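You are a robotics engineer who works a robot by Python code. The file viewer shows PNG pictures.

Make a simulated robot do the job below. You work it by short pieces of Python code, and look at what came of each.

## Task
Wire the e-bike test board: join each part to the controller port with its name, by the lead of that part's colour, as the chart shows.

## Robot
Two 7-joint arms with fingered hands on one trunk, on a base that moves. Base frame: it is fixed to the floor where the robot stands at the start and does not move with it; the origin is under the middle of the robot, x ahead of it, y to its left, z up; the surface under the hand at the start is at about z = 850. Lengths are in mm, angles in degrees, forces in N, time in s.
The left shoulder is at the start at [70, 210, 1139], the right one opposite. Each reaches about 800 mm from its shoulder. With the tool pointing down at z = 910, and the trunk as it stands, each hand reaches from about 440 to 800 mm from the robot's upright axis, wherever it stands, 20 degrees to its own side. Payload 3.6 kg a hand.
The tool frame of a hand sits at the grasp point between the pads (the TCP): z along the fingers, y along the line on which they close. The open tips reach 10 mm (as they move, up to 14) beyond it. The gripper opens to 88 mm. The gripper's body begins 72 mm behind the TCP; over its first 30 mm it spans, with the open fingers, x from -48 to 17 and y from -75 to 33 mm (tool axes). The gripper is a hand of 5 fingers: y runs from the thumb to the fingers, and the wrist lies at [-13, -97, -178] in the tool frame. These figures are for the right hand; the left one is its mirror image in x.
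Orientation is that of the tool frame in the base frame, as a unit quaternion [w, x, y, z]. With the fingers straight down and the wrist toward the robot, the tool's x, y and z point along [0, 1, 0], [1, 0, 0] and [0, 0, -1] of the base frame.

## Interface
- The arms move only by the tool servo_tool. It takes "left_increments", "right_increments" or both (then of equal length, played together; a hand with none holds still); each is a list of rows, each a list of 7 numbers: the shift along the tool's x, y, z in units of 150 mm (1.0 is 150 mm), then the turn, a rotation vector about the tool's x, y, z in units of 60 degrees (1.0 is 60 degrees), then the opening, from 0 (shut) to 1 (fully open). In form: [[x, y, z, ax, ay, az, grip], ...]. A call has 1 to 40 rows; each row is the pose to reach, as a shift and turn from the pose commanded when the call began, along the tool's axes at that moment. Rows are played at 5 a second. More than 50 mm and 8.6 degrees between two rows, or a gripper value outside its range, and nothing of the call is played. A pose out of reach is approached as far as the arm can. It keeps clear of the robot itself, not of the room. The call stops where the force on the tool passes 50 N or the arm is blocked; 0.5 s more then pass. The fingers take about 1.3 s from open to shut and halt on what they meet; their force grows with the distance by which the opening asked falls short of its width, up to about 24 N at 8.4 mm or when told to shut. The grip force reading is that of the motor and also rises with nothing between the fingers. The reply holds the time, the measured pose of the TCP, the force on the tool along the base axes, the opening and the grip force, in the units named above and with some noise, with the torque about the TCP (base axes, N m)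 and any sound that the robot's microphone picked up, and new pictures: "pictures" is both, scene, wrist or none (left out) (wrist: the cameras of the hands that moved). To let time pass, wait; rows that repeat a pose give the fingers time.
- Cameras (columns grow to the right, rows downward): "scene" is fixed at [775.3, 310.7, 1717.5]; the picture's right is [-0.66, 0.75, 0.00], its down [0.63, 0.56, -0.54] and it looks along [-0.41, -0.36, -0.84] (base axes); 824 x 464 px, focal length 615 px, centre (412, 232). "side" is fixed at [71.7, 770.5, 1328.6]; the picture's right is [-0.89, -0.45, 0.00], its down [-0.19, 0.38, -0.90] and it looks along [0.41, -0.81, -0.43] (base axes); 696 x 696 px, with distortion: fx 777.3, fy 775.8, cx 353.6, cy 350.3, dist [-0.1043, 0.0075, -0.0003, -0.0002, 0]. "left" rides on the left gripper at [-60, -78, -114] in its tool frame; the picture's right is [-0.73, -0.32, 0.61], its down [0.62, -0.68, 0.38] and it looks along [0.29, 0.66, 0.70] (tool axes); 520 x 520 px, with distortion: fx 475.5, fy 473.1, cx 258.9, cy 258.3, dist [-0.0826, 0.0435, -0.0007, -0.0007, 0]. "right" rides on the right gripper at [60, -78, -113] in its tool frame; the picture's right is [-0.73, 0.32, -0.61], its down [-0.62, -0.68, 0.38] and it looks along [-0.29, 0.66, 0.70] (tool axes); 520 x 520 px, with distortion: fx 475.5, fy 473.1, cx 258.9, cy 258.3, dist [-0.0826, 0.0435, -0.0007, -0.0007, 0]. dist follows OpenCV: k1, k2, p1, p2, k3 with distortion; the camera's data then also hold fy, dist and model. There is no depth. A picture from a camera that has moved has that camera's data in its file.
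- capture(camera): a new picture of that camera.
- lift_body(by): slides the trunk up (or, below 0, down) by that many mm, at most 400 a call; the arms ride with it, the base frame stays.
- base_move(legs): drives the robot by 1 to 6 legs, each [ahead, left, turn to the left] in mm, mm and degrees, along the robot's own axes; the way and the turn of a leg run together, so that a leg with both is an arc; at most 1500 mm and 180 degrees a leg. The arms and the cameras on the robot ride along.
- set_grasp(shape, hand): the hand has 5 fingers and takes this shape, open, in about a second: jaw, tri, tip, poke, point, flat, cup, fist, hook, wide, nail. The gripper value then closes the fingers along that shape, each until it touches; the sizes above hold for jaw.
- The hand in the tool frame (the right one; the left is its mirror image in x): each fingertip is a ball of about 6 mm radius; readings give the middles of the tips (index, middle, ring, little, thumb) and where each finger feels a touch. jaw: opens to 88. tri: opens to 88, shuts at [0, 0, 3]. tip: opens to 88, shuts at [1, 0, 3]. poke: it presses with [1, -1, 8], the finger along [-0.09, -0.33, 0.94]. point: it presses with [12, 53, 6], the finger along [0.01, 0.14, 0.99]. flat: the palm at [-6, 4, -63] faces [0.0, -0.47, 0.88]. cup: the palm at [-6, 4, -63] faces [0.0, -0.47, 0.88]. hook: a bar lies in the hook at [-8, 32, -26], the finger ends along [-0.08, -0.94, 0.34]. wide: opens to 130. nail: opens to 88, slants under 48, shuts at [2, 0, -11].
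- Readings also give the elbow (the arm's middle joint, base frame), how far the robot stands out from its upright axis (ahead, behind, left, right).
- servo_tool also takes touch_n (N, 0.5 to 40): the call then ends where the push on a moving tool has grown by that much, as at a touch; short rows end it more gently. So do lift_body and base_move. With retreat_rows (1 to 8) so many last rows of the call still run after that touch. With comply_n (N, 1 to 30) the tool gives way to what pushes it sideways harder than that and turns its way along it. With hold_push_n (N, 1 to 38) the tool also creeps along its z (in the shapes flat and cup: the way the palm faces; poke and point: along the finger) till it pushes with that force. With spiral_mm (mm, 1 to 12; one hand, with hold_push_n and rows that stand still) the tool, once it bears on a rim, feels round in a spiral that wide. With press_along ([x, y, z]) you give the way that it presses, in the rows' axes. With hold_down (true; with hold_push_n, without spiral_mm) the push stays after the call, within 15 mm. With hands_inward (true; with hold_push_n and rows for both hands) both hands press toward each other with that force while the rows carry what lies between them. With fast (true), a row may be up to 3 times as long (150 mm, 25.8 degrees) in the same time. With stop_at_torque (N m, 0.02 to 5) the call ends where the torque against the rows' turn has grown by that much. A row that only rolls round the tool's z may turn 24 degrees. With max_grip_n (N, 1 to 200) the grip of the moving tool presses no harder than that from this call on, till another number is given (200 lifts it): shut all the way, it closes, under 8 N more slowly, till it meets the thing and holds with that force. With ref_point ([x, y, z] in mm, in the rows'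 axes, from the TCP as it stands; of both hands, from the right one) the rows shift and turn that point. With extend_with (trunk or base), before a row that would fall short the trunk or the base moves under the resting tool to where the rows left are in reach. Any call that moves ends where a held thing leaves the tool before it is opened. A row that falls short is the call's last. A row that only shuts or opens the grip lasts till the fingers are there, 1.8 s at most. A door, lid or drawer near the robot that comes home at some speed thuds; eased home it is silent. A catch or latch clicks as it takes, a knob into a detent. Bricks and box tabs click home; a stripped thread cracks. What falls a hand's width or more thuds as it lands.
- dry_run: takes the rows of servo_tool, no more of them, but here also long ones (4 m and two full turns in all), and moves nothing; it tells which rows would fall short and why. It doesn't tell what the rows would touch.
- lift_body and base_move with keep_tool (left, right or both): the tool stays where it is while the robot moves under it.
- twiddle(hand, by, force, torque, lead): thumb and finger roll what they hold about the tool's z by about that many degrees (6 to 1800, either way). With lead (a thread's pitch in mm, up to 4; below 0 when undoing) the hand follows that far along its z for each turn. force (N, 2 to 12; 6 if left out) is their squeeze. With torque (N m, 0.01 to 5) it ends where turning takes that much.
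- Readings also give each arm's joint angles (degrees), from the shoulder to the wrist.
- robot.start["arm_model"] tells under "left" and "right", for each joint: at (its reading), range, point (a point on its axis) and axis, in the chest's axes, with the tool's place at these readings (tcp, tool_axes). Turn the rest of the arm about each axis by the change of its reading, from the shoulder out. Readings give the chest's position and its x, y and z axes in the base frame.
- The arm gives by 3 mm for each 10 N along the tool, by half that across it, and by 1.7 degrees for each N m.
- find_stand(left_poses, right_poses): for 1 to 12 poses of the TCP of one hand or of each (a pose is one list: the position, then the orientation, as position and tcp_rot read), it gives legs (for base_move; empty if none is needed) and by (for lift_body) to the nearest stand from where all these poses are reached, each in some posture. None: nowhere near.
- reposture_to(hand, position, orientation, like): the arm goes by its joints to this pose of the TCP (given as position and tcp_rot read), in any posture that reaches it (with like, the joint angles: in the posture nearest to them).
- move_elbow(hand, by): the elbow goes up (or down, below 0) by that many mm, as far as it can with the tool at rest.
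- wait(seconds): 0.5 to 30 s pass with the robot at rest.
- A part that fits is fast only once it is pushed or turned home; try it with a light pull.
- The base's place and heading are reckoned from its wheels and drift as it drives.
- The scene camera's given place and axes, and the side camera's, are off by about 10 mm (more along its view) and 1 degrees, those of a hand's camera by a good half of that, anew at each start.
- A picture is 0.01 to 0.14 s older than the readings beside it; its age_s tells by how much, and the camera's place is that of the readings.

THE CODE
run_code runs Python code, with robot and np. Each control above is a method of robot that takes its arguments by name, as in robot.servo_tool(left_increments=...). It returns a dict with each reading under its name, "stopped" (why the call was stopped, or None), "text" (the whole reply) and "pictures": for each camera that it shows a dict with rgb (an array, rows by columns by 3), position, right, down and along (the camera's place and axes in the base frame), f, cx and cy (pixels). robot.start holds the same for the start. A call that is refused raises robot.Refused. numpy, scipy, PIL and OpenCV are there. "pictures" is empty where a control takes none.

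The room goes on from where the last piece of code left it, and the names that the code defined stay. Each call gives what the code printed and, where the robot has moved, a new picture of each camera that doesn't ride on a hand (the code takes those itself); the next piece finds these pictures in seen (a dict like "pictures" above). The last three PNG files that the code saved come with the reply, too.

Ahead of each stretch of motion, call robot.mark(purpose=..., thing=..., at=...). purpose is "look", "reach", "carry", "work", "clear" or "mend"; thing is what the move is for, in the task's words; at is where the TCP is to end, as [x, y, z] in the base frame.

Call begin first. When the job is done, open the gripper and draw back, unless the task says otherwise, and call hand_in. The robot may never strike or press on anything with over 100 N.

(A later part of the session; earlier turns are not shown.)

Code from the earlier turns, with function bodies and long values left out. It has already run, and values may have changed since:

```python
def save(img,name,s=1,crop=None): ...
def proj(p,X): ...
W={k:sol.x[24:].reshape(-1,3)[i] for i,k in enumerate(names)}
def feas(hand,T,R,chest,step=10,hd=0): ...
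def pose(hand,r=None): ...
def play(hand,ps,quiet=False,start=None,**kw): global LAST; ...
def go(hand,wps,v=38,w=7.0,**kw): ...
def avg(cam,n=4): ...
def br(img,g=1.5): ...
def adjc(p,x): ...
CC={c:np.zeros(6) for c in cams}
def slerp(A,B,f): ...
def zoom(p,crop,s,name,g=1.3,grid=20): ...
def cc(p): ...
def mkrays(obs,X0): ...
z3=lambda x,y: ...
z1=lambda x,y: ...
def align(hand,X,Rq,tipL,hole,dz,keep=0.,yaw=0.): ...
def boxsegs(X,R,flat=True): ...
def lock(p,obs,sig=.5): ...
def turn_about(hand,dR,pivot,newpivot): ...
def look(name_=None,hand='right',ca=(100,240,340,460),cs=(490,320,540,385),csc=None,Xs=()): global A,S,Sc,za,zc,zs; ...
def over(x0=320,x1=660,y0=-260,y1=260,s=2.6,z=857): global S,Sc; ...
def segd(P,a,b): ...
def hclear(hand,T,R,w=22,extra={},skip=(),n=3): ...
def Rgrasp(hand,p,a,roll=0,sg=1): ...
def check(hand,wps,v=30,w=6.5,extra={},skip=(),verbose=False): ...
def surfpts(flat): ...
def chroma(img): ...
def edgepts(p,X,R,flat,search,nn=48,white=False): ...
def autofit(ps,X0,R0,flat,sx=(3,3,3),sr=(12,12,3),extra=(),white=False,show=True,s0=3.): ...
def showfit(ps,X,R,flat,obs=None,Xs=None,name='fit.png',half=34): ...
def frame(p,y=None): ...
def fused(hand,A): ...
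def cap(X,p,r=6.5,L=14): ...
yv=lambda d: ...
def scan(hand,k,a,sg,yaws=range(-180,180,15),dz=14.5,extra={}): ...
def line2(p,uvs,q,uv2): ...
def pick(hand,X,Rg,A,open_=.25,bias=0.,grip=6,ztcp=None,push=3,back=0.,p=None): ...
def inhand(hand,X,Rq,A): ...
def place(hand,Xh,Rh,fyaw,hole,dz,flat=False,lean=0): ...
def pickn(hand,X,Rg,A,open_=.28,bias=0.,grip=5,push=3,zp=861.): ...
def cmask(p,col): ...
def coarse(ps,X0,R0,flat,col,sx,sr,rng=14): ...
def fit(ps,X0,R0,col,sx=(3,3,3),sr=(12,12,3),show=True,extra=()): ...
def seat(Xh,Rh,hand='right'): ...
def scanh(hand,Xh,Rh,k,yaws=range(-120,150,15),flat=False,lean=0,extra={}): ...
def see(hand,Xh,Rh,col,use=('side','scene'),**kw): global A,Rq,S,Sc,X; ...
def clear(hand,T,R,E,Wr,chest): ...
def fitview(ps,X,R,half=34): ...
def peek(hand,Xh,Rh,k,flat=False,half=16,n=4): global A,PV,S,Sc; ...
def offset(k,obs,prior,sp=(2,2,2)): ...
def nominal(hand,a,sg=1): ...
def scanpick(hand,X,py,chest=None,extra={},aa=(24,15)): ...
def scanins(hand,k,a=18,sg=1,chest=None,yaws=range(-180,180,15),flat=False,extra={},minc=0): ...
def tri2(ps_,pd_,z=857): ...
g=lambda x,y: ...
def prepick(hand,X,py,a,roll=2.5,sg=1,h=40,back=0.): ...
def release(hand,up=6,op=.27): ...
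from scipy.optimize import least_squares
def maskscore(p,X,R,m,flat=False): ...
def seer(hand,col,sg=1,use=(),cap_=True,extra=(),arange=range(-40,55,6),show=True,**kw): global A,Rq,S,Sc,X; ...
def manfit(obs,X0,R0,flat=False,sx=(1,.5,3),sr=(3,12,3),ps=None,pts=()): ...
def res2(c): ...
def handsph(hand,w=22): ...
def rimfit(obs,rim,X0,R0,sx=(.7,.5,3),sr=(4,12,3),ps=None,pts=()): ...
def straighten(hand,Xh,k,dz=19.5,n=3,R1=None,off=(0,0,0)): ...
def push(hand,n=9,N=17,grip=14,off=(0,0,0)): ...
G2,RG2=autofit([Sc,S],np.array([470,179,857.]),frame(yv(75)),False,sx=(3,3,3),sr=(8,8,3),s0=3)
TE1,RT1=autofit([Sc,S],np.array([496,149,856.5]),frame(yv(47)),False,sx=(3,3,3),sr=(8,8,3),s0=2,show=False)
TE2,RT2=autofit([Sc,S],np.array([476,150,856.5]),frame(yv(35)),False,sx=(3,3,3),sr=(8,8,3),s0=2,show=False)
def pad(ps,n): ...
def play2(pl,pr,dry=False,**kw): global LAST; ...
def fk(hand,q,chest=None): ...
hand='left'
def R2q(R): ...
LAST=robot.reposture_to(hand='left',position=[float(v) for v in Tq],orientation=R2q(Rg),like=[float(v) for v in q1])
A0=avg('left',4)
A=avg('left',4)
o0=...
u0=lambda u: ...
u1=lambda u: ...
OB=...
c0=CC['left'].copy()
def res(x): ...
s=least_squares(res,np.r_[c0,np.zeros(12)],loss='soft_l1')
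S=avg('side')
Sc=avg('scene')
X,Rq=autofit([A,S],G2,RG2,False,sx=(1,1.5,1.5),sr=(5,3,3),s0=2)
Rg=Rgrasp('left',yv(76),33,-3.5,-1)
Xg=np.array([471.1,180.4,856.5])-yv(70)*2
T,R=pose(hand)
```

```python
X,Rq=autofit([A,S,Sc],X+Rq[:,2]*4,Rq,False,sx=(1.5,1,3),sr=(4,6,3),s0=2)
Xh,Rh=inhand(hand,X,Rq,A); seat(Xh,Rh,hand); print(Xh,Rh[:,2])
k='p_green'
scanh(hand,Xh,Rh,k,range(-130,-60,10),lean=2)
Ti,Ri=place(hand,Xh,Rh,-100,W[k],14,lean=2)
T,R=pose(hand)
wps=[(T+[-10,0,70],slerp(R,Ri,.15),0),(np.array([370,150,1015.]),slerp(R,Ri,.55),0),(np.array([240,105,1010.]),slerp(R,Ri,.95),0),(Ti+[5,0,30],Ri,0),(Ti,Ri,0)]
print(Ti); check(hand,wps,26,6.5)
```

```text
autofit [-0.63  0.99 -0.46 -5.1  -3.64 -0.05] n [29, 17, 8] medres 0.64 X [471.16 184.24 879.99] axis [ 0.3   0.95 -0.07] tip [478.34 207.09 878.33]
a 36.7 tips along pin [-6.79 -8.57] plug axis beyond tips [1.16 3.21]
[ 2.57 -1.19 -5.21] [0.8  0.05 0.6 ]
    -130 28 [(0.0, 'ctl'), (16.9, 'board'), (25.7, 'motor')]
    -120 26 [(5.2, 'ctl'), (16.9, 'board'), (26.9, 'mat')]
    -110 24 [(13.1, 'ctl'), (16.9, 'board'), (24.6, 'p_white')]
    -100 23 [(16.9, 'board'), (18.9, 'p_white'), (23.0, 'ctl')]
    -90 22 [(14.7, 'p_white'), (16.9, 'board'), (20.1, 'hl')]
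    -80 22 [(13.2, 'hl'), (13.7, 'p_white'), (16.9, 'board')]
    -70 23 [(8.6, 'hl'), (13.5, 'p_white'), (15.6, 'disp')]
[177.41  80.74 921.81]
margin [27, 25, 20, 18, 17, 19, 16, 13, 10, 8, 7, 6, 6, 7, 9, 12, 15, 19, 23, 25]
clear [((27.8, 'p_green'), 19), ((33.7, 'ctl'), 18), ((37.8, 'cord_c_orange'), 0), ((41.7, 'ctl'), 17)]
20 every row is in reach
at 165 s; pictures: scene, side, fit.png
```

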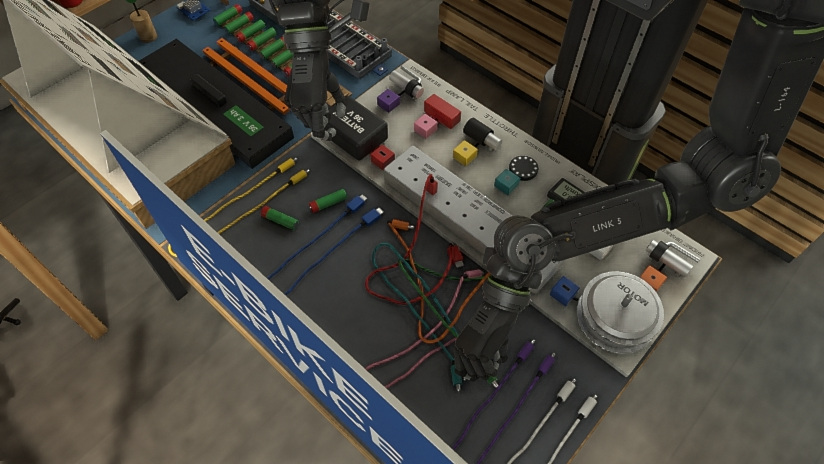

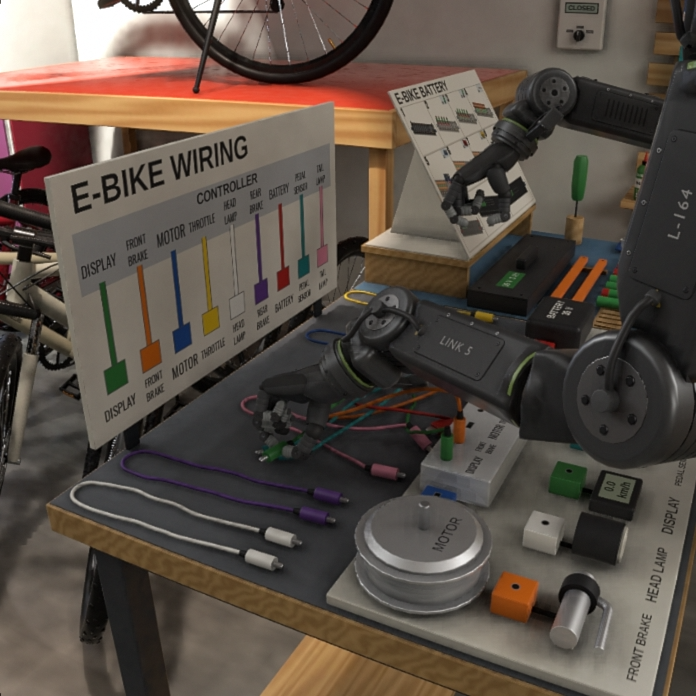

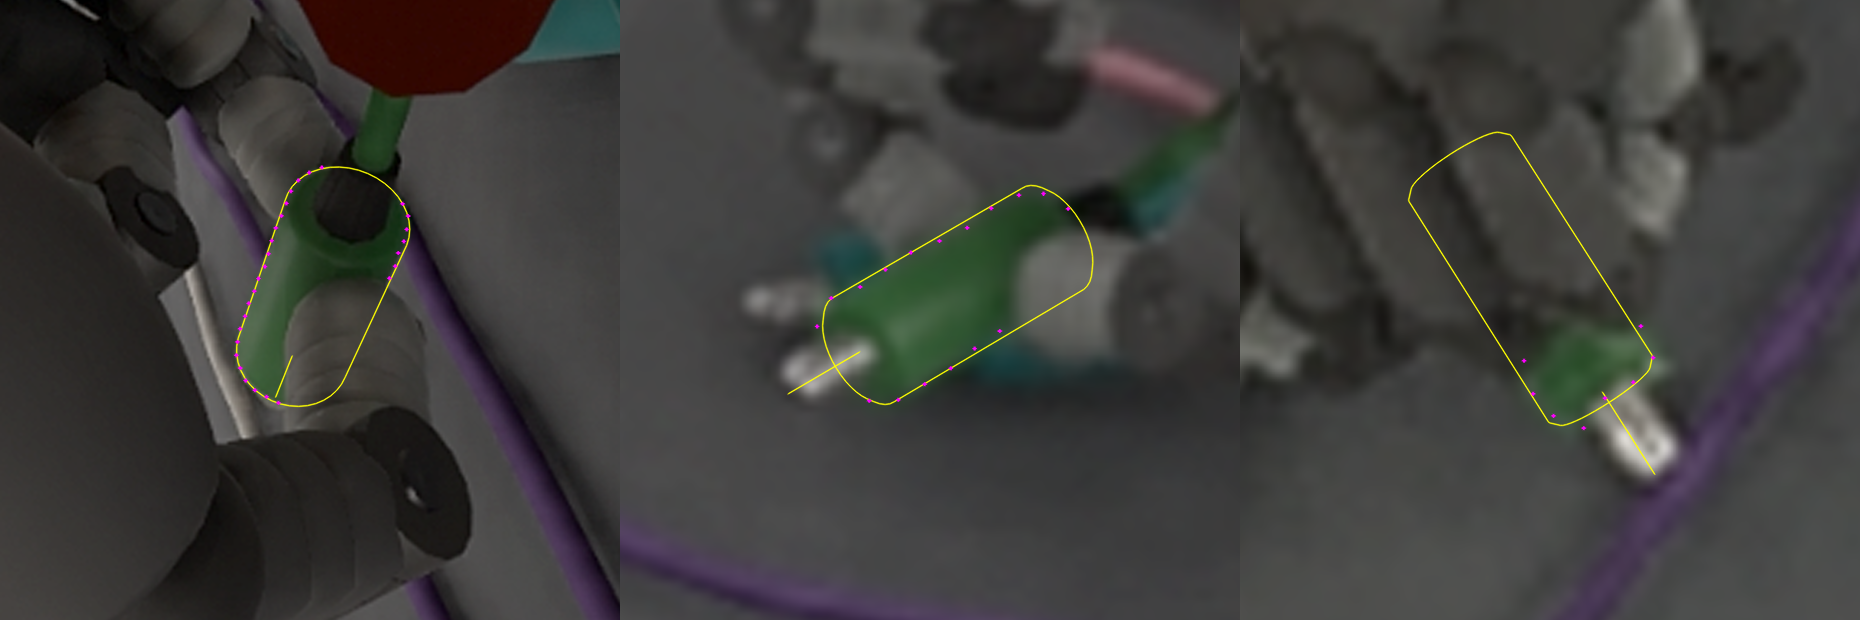

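```python
go(hand,wps,26,6.5)
print(LAST['left_fingertips'])
A=avg(hand);S=avg('side');Sc=avg('scene')
X,Rq=A['T']+A['R']@Xh,A['R']@Rh
showfit([A,S,Sc],X,Rq,False)
```

```text
t 169.0 left pos [177.2, 78.9, 921.2] F [0.1, -0.4, -0.6] M [0.03, -0.04, 0.02] w 6.0 gf 2.9 q [-48.1, 31.0, -16.5, 118.3, 76.9, -21.5, -14.5] chest 1381.6 stopped None
   > left_touch: [[0.2, 5.1, -5.1], -, -, -, [0.7, -8.2, -7.7]]
   > left joints allow a turn about the tool's z of: [0.0, -60.0]
[[-2.8, 8.7, -10.4], [6.9, -2.9, -44.9], [20.8, -4.9, -52.2], [31.2, -6.4, -56.9], [-0.6, -12.5, -11.8]]
at 169 s; pictures: scene, side, fit.png
```

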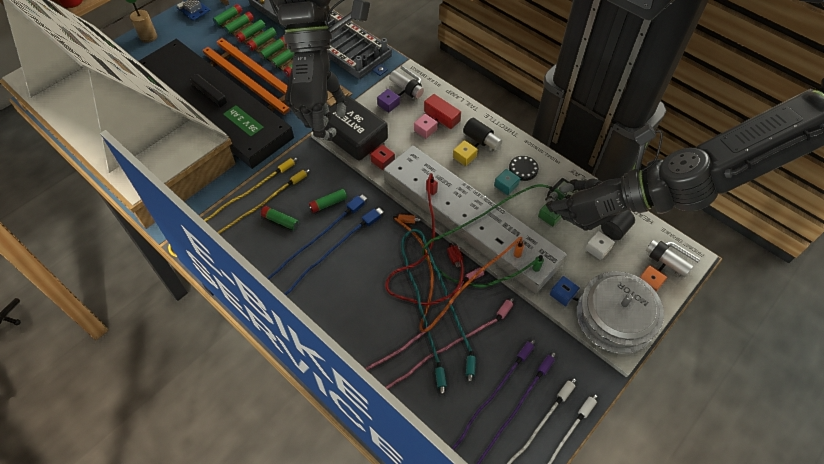

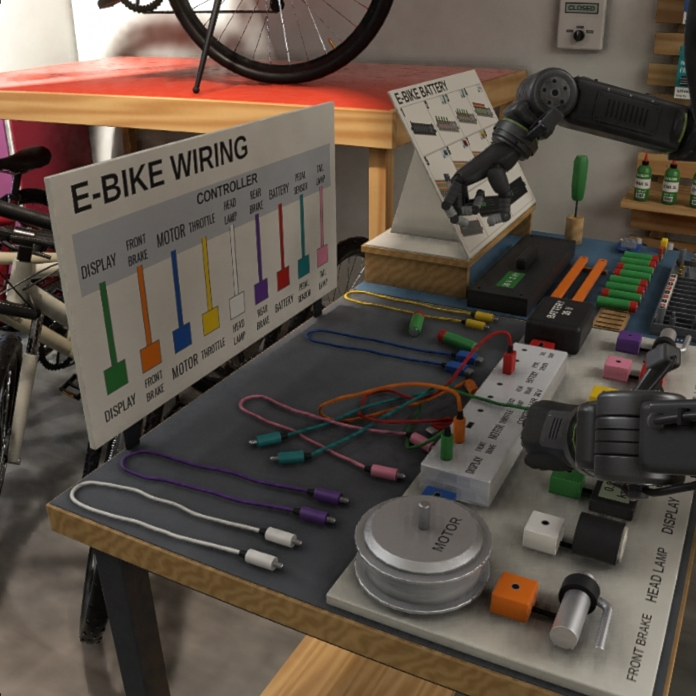

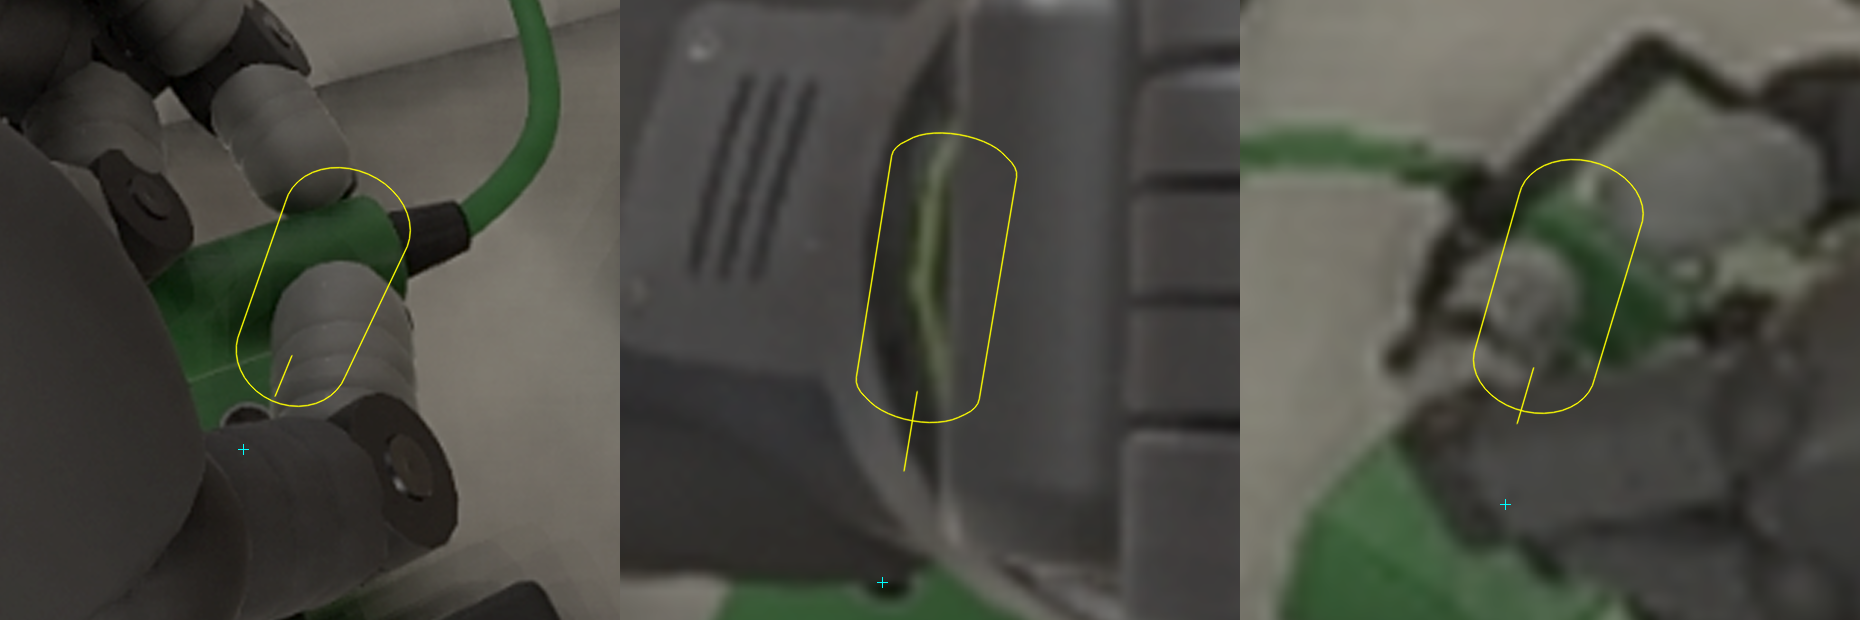

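```python
save(br(A['rgb']),'a.png',2.0)
Z2=zoom(Sc,(500,160,610,240),9,'b.png',1.5)
f0,f1,f2=fitview([A,S,Sc],X,Rq)
a_=np.radians(-20); Rh0=frame([np.cos(a_),0,np.sin(a_)],np.array([0,1.,0])); Xh0=np.array([-1,-1.5,-7])+7*Rh0[:,2]
X,Rq=manfit([(A,'b',[f0(*u) for u in[(195,248),(250,230),(340,200),(370,197),(392,222),(408,280),(190,380),(230,366),(268,352)]])],A['T']+A['R']@Xh0,A['R']@Rh0,sx=(2,1,4),sr=(8,20,3),
    pts=[(A,f0(462,220),-22,1.),(Sc,f2(1490,198),-19,.7),(Sc,f2(1635,315),5,1.5)],ps=[A,Sc])
Xh,Rh=inhand(hand,X,Rq,A); seat(Xh,Rh,hand); print(Xh,Rh[:,2],np.degrees(np.arccos(-Rq[2,2])))
```

```text
manfit [-0.06  1.65  0.15 -5.34  7.86  0.03] res [-0.2 -0.1  0.3 -4.3  1.2 -0.6  0.4 -0.3 -1.4  0.9  1.4 -0.2 -2.3 -1.1  2.1] X [178.81  89.69 922.6 ] axis [ 0.19  0.9  -0.4 ] tip [183.37 111.23 913.03]
a -27.7 tips along pin [-6.25 -5.63] plug axis beyond tips [4.43 5.68]
[ 5.73  0.15 -9.39] [ 0.88  0.09 -0.47] 66.49743377811183
at 169 s; pictures: a.png, b.png, fit.png
```

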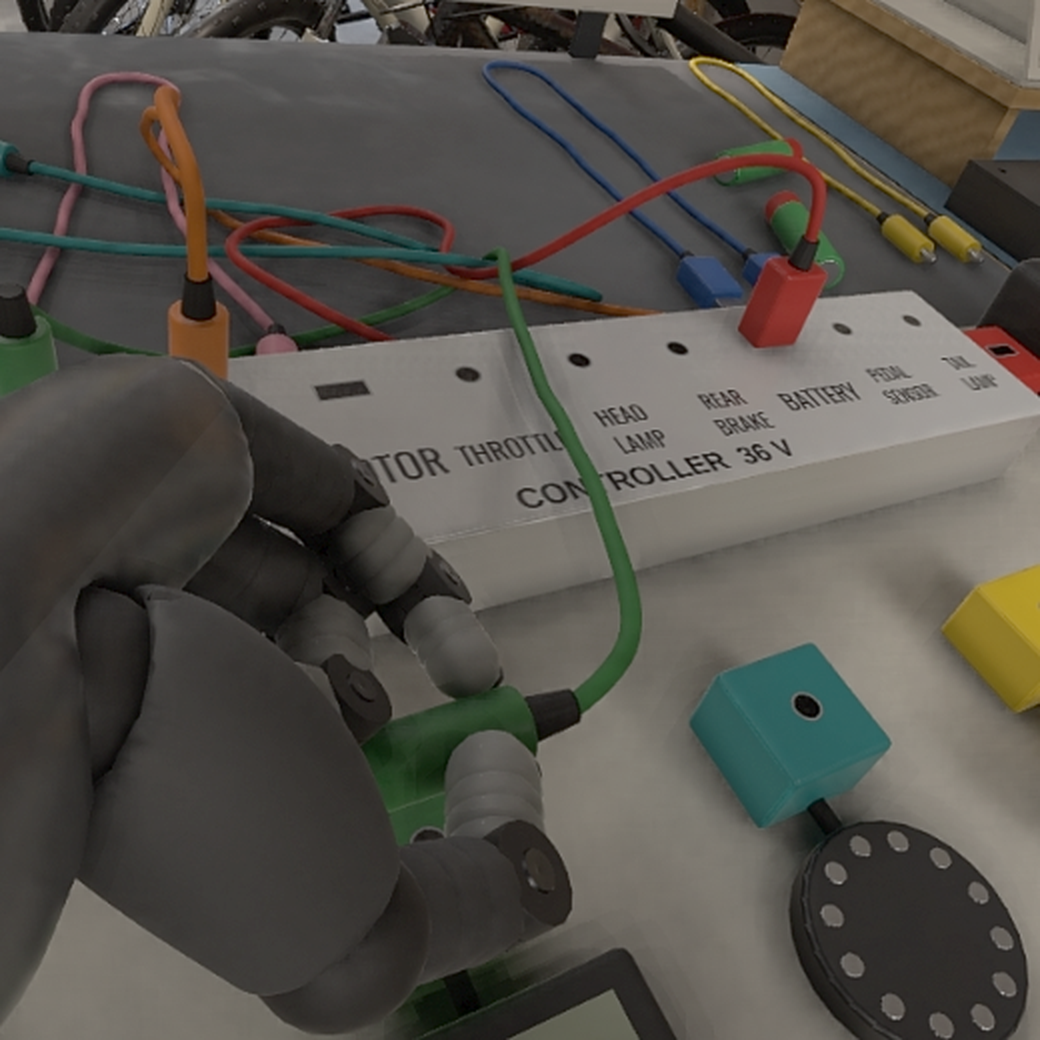

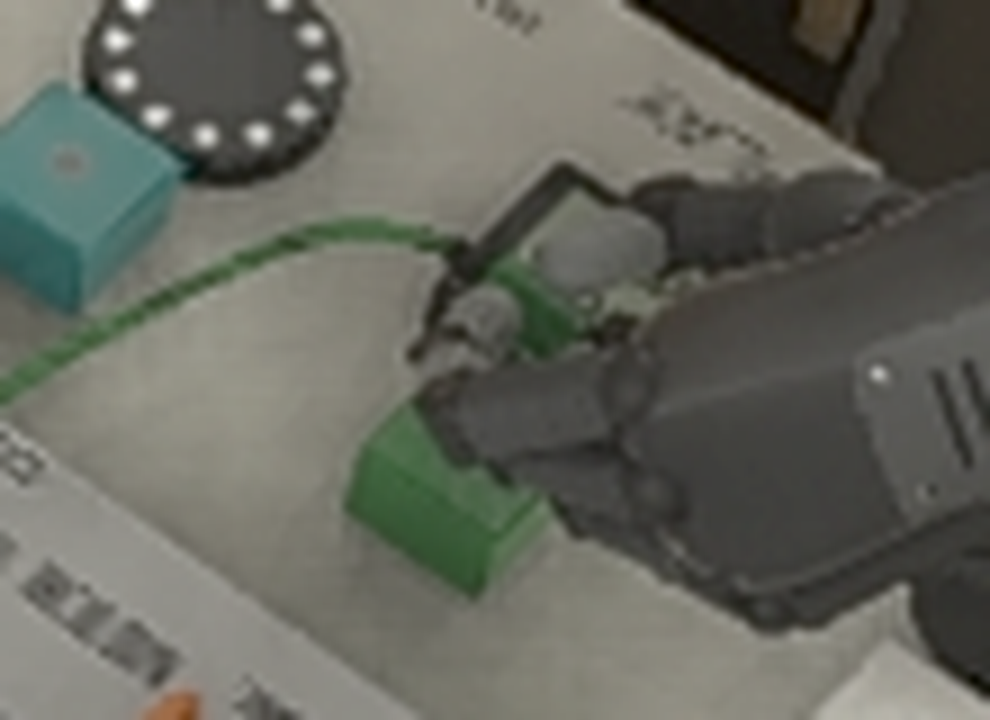

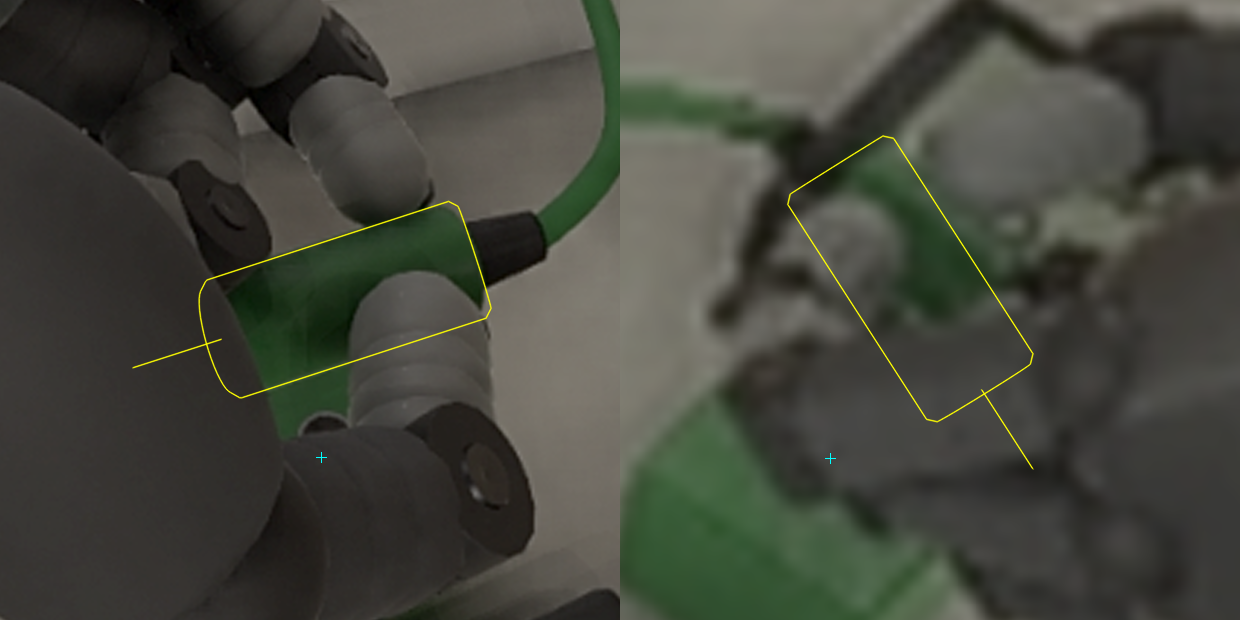

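```python
T,R=pose(hand); pcn=np.array([-1.5,-1.8,-11.2])
for P in([177,84,891.5],[258,60,903],[258,100,903],[256,30,903]):
    for py in(80,60,40):
        o=[]
        for a in(-22,0,25,35):
            Rg_=Rgrasp('left',yv(py),a,-3.5,-1); Tg=np.array(P)-Rg_@pcn
            o.append((int(feas('left',Tg,Rg_,LAST['chest position'],10)[0]),hclear('left',Tg,Rg_,10,{},('p_green',) if P[0]<200 else ('ctl',),1)[0]))
        print(P,py,o)
```

```text
[177, 84, 891.5] 80 [(23, (12.6, 'disp')), (14, (13.1, 'disp')), (-10, (12.9, 'disp')), (-21, (12.6, 'disp'))]
[177, 84, 891.5] 60 [(24, (13.6, 'ctl')), (17, (13.8, 'disp')), (-8, (13.4, 'disp')), (-21, (13.0, 'disp'))]
[177, 84, 891.5] 40 [(26, (6.0, 'ctl')), (20, (15.8, 'disp')), (-9, (14.9, 'disp')), (-18, (14.3, 'disp'))]
[258, 60, 903] 80 [(25, (-5.3, 'in_c_orange')), (24, (-2.8, 'in_c_orange')), (8, (10.0, 'cord_c_orange')), (-1, (16.0, 'cord_c_orange'))]
[258, 60, 903] 60 [(27, (-12.7, 'cord_c_orange')), (23, (-0.1, 'in_c_orange')), (27, (14.1, 'in_c_orange')), (19, (21.0, 'cord_c_orange'))]
[258, 60, 903] 40 [(31, (-3.9, 'in_c_orange')), (24, (4.6, 'in_c_orange')), (25, (20.4, 'in_c_orange')), (28, (27.5, 'cord_c_orange'))]
[258, 100, 903] 80 [(24, (-5.3, 'in_c_green')), (21, (-3.4, 'in_c_green')), (15, (-2.4, 'in_c_orange')), (6, (-1.6, 'in_c_orange'))]
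[258, 100, 903] 60 [(27, (-10.1, 'cord_c_green')), (21, (-3.8, 'in_c_green')), (24, (-4.1, 'in_c_orange')), (26, (-1.6, 'in_c_orange'))]
[258, 100, 903] 40 [(31, (-14.0, 'in_c_orange')), (23, (-10.7, 'in_c_orange')), (22, (-5.6, 'cord_c_orange')), (25, (-2.3, 'cord_c_orange'))]
[256, 30, 903] 80 [(26, (7.5, 'cord_c_orange')), (26, (21.7, 'in_c_orange')), (-1, (35.5, 'in_c_orange')), (-3, (36.1, 'board'))]
[256, 30, 903] 60 [(28, (10.3, 'cord_c_orange')), (25, (29.0, 'in_c_orange')), (16, (36.2, 'board')), (8, (36.1, 'board'))]
[256, 30, 903] 40 [(32, (11.7, 'cord_c_orange')), (25, (33.0, 'in_c_orange')), (27, (36.2, 'board')), (29, (36.1, 'board'))]
at 169 s; pictures: none, as the robot has not moved
```

```python
pq=np.array([0.4,-1.5,-6.8])   # point of the plug's axis between the tips
P=np.array([256,32,903.])
Ra=Rgrasp('left',yv(60),-14,-3.5,-1); Rb=Rgrasp('left',yv(60),30,-3.5,-1)
Ta=P+[0,0,4]-Ra@pq; Tb=P-Rb@pq
wps=[(T+[20,-15,12],slerp(R,Ra,.35),0),(Ta+[-8,5,18],Ra,0),(Ta,Ra,0)]
print(check(hand,wps,16,6)); 
for f in(0,.33,.66,1):
    R_=slerp(Ra,Rb,f); print(hclear(hand,P-R_@pq,R_,10,{},(),3))
print(check(hand,wps+[(Tb,Rb,0)],16,6))
```

```text
margin [24, 21, 18, 18, 17, 18, 18, 20, 22, 24]
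clear [((8.6, 'ctl'), 9), ((13.5, 'ctl'), 8), ((19.2, 'cord_c_orange'), 6), ((21.0, 'cord_c_orange'), 5)]
10 every row is in reach
True
[(4.7, 'ctl'), (19.3, 'cord_c_orange'), (22.5, 'in_c_orange')]
[(4.3, 'ctl'), (29.1, 'in_c_orange'), (32.4, 'cord_c_orange')]
[(3.5, 'ctl'), (37.6, 'in_c_orange'), (39.8, 'cord_c_orange')]
[(2.5, 'ctl'), (39.0, 'board'), (45.0, 'p_green')]
margin [24, 21, 19, 18, 17, 18, 18, 19, 22, 23, 23, 23, 24, 25, 25, 20, 14, 12]
clear [((2.5, 'ctl'), 17), ((3.0, 'ctl'), 16), ((3.8, 'ctl'), 15), ((4.9, 'ctl'), 14)]
18 every row is in reach
True
at 169 s; pictures: scene, side
```

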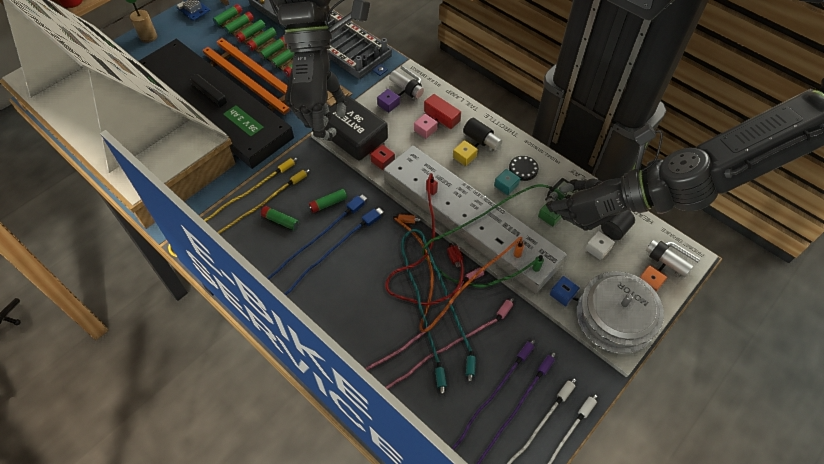

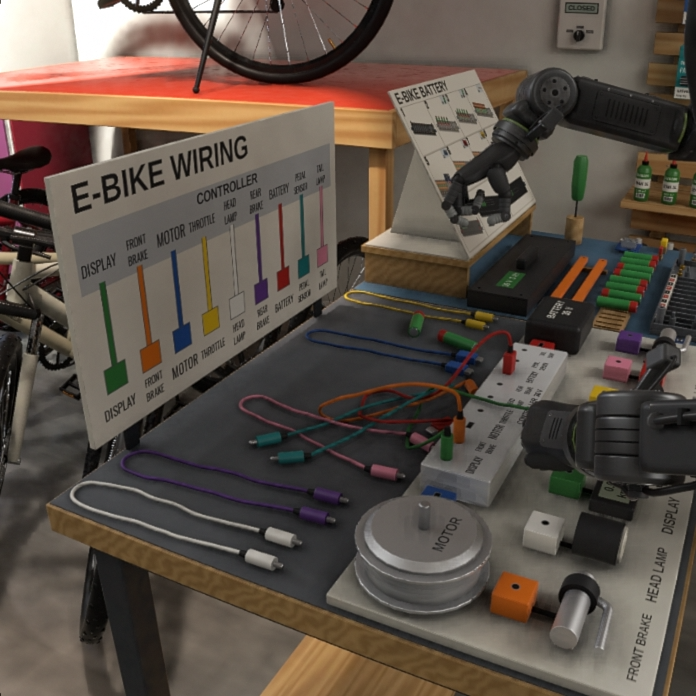

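```python
robot.mark(purpose='mend',thing='green plug swung round in the pinch',at=list(Tb))
go(hand,wps,16,6)
print(LAST['left_fingertips'])
A=avg(hand);S=avg('side');Sc=avg('scene')
showfit([A,S,Sc],A['T']+A['R']@Xh,A['R']@Rh,False,half=45)
```

```text
t 171.4 left pos [257.4, 29.9, 899.1] F [-0.1, 0.1, 0.9] M [-0.02, 0.03, 0.05] w 5.7 gf 3.1 q [-31.4, 12.6, -24.3, 119.8, 15.4, -47.0, -6.0] chest 1382.1 stopped None
   > left_touch: [[0.9, 4.3, -4.9], -, -, -, [2.5, -8.1, -4.4]]
   > left joints allow a turn about the tool's z of: [290.0, -20.0]
[[-2.8, 8.7, -10.4], [6.9, -2.9, -44.9], [20.8, -4.9, -52.2], [31.2, -6.4, -56.9], [-1.3, -11.9, -10.9]]
at 171 s; pictures: scene, side, fit.png
```

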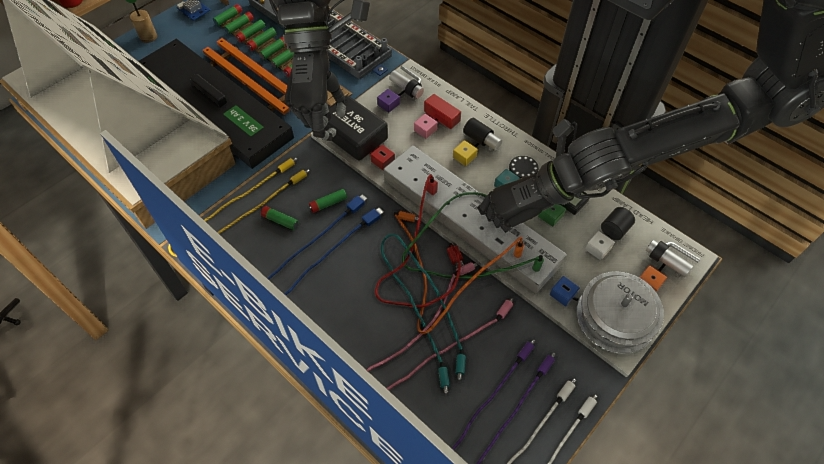

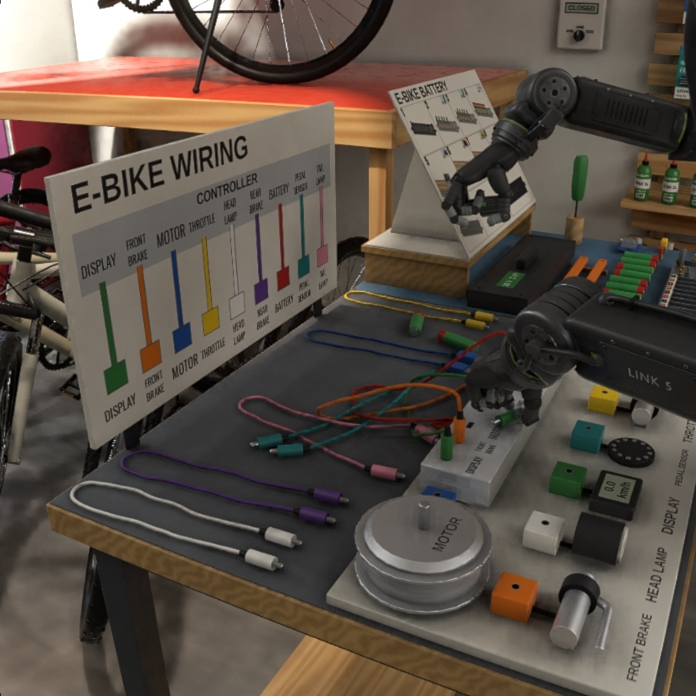

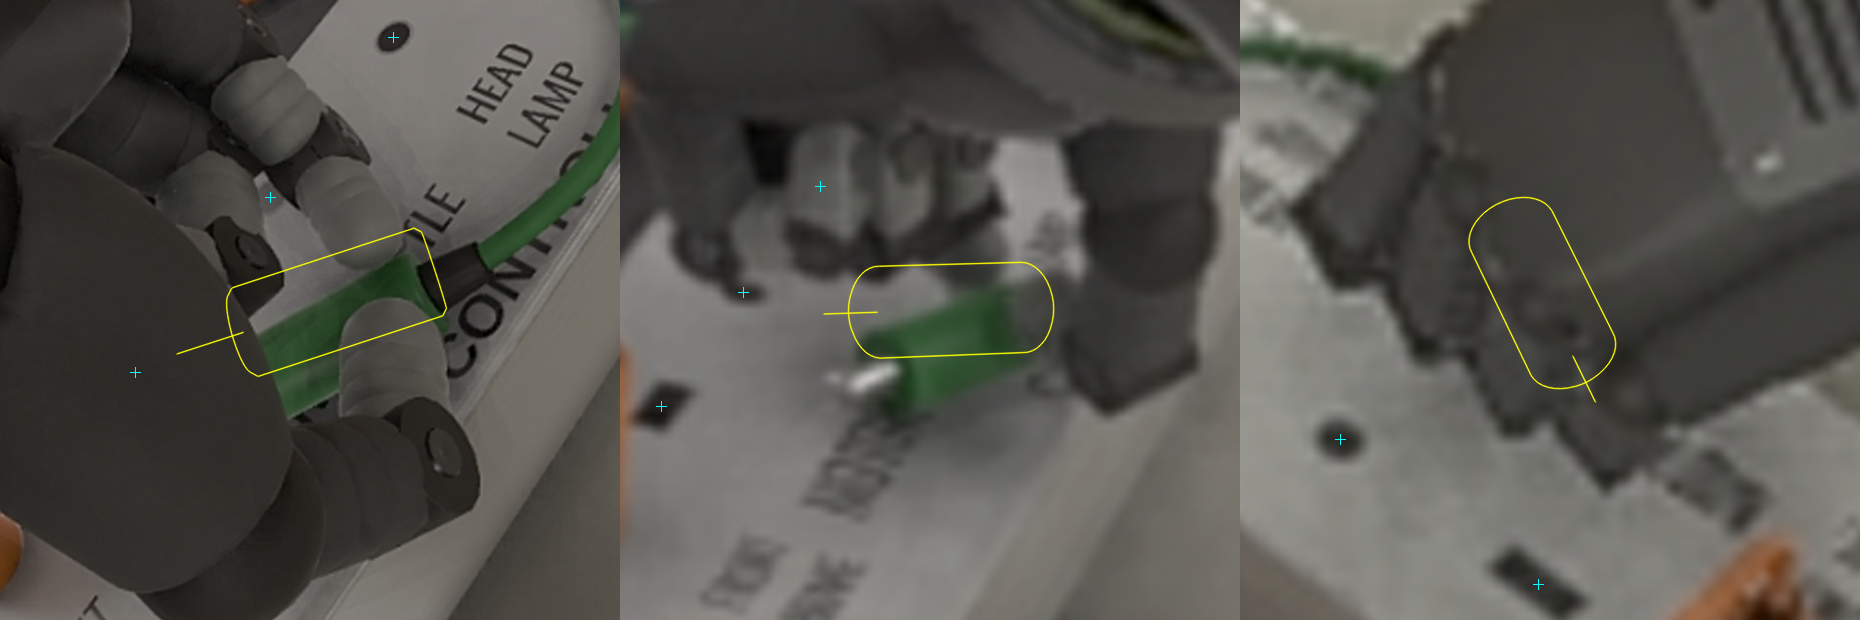

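```python
T,R=pose(hand); pc=np.array([-1.8,-1.6,-10.8]); Pw=T+R@pc; print(Pw)
R1=Rgrasp('left',yv(60),-4,-3.5,-1)
ps=[(Pw+[0,0,-1.5]-slerp(R,R1,.4)@pc,slerp(R,R1,.4),.125),(Pw+[0,0,-3.5]-slerp(R,R1,.8)@pc,slerp(R,R1,.8),.125),(Pw+[0,0,-5]-R1@pc,R1,.125)]
play(hand,ps,touch_n=4)
T0,R0=pose(hand); print(T0+R0@pc)
play(hand,[(T0,R0,.125)]*3+[(T0,R0,0)],hold_push_n=3,press_along=list(R0.T@[0,0,-1]),max_grip_n=5)
T0,R0=pose(hand); print(T0+R0@pc,LAST['left_fingertips'])
A=avg(hand);S=avg('side');Sc=avg('scene')
showfit([A,S],T0+R0@pc+6*yv(60),frame(yv(60)),False,half=45)
```

```text
[255.92  31.78 909.9 ]
t 172.5 left pos [258.4, 30.7, 896.0] F [-0.2, -0.6, 1.0] M [0.0, 0.02, -0.02] w 11.0 gf 0.1 q [-31.9, 12.2, -29.4, 120.3, -2.7, -45.8, 1.2] chest 1380.9 stopped None
   > left joints allow a turn about the tool's z of: [270.0, -20.0]
[255.88  30.96 906.77]
t 174.6 left pos [257.7, 30.9, 893.0] F [-1.0, 1.1, 2.9] M [0.02, -0.02, -0.01] w 8.7 gf 5.3 q [-31.8, 12.2, -29.3, 119.6, -2.6, -45.3, 1.2] chest 1380.9 stopped None
   > left_mean force: [-0.18, 0.12, 1.17]
   > left_touch: [[-2.5, 5.3, -11.2], -, -, -, [-0.3, -9.3, -11.2]]
   > right_mean force: [0.03, -0.05, -0.04]
   > left joints allow a turn about the tool's z of: [270.0, -20.0]
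[255.18  31.16 903.77] [[-3.4, 7.6, -11.4], [6.6, -2.9, -47.6], [21.2, -6.6, -54.1], [31.1, -5.5, -58.0], [-2.1, -12.4, -12.1]]
at 175 s; pictures: scene, side, fit.png
```

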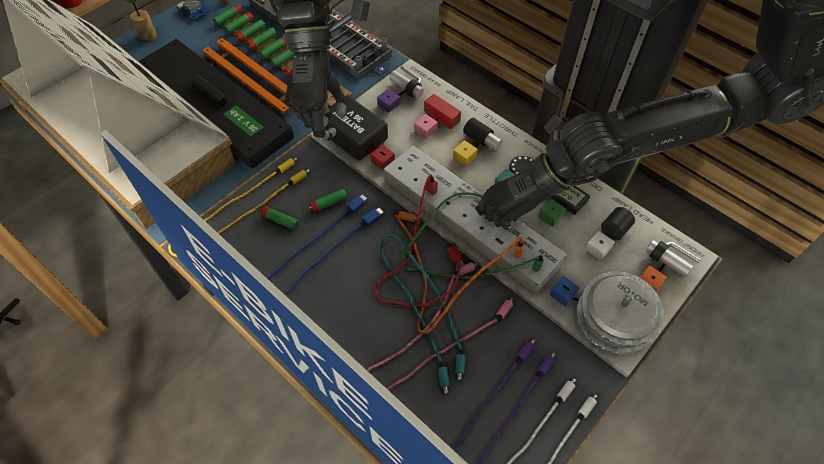

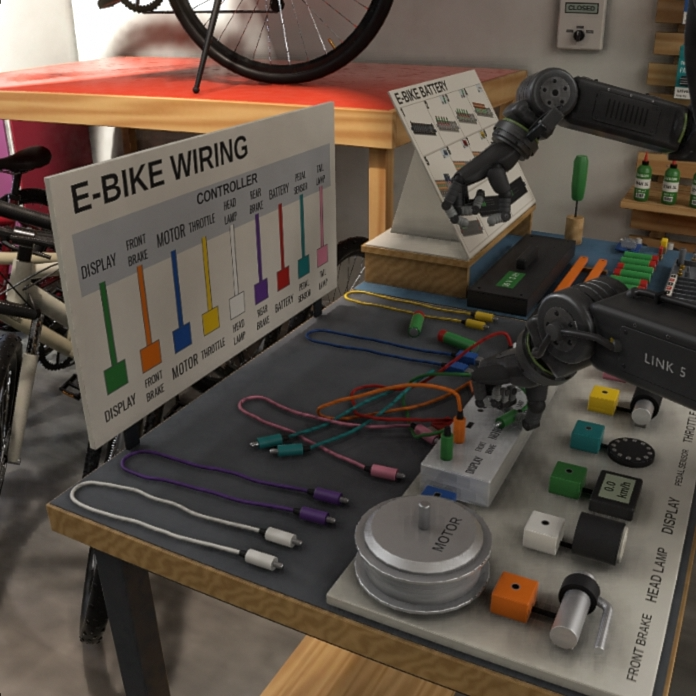

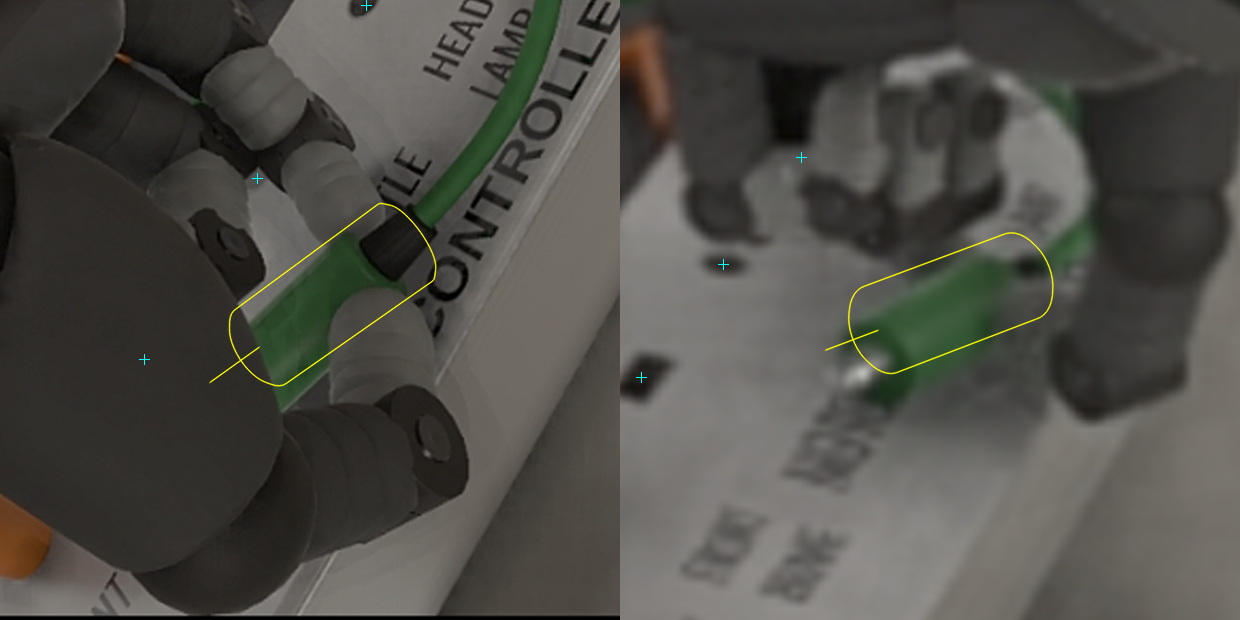

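```python
X,Rq=autofit([A,S],T0+R0@pc+12*yv(70)+[0,0,-.8],frame(yv(72)),False,sx=(1,2,3),sr=(6,3,3),s0=2.5); print(np.degrees(np.arctan2(Rq[1,2],Rq[0,2])),(X-(T0+R0@pc))@Rq[:,2])
```

```text
autofit [ 1.37 -1.41  0.63  5.31  1.98  0.07] n [20, 17] medres 0.69 X [260.82  42.6  901.6 ] axis [ 0.4   0.92 -0.03] tip [270.32  64.63 900.77]
66.68500857236495 12.805806778778074
at 175 s; pictures: fit.png
```

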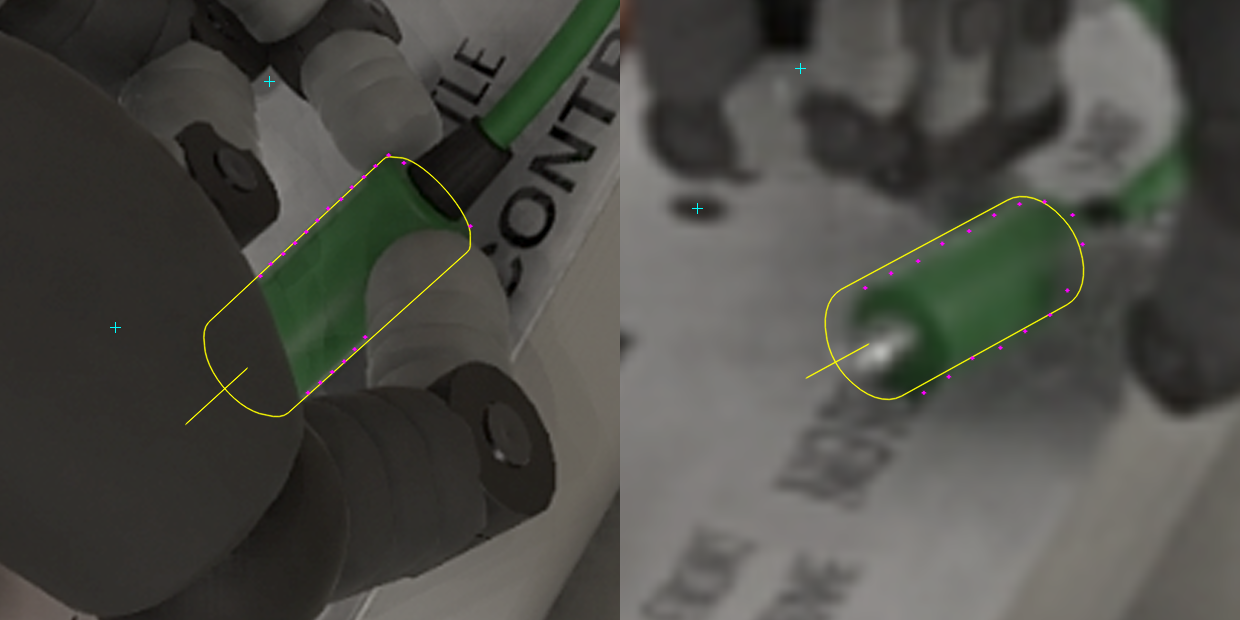

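```python
T,R=pose(hand); Pw=T+R@pc
Rb=Rgrasp('left',yv(66),30,-3.5,-1); Pn=np.array([259.3,42.6,906.])
wps=[(Pw+[0,0,1.5]-R@pc,R,.2),(Pn-Rb@pc,Rb,.22)]
print(check(hand,wps,10,6.5))
ps=[(Pw+[0,0,1]-R@pc,R,.2)]+[(Pw+(Pn-Pw)*[f,f,0]+[0,0,2.3]-slerp(R,Rb,f)@pc,slerp(R,Rb,f),.22) for f in(.15,.35,.55,.75,.92,1)]
play(hand,ps)
A=avg(hand);S=avg('side');Sc=avg('scene')
X,Rq=autofit([A,S],np.array([259.5,43,903]),frame(yv(72)),False,sx=(.7,2,3),sr=(6,2,3),s0=3); print(np.degrees(np.arctan2(Rq[1,2],Rq[0,2])))
```

```text
margin [24, 24, 24, 25, 24, 19, 15, 12]
clear [((1.7, 'ctl'), 0), ((2.6, 'ctl'), 1), ((3.1, 'ctl'), 2), ((3.2, 'ctl'), 7)]
8 every row is in reach
True
t 177.1 left pos [264.4, 47.2, 896.6] F [-0.3, -0.3, 0.2] M [0.01, 0.01, -0.01] w 20.8 gf 0.1 q [-29.5, 7.2, -45.1, 110.9, -60.5, -59.0, 26.1] chest 1381.6 stopped None
   > left joints allow a turn about the tool's z of: [190.0, -30.0]
autofit [ 1.35  1.95  5.26 -6.31 -2.36  0.25] n [20, 19] medres 0.93 X [259.28  48.61 901.65] axis [0.2  0.98 0.04] tip [264.14  72.09 902.64]
78.30569026896539
at 177 s; pictures: scene, side, fit.png
```

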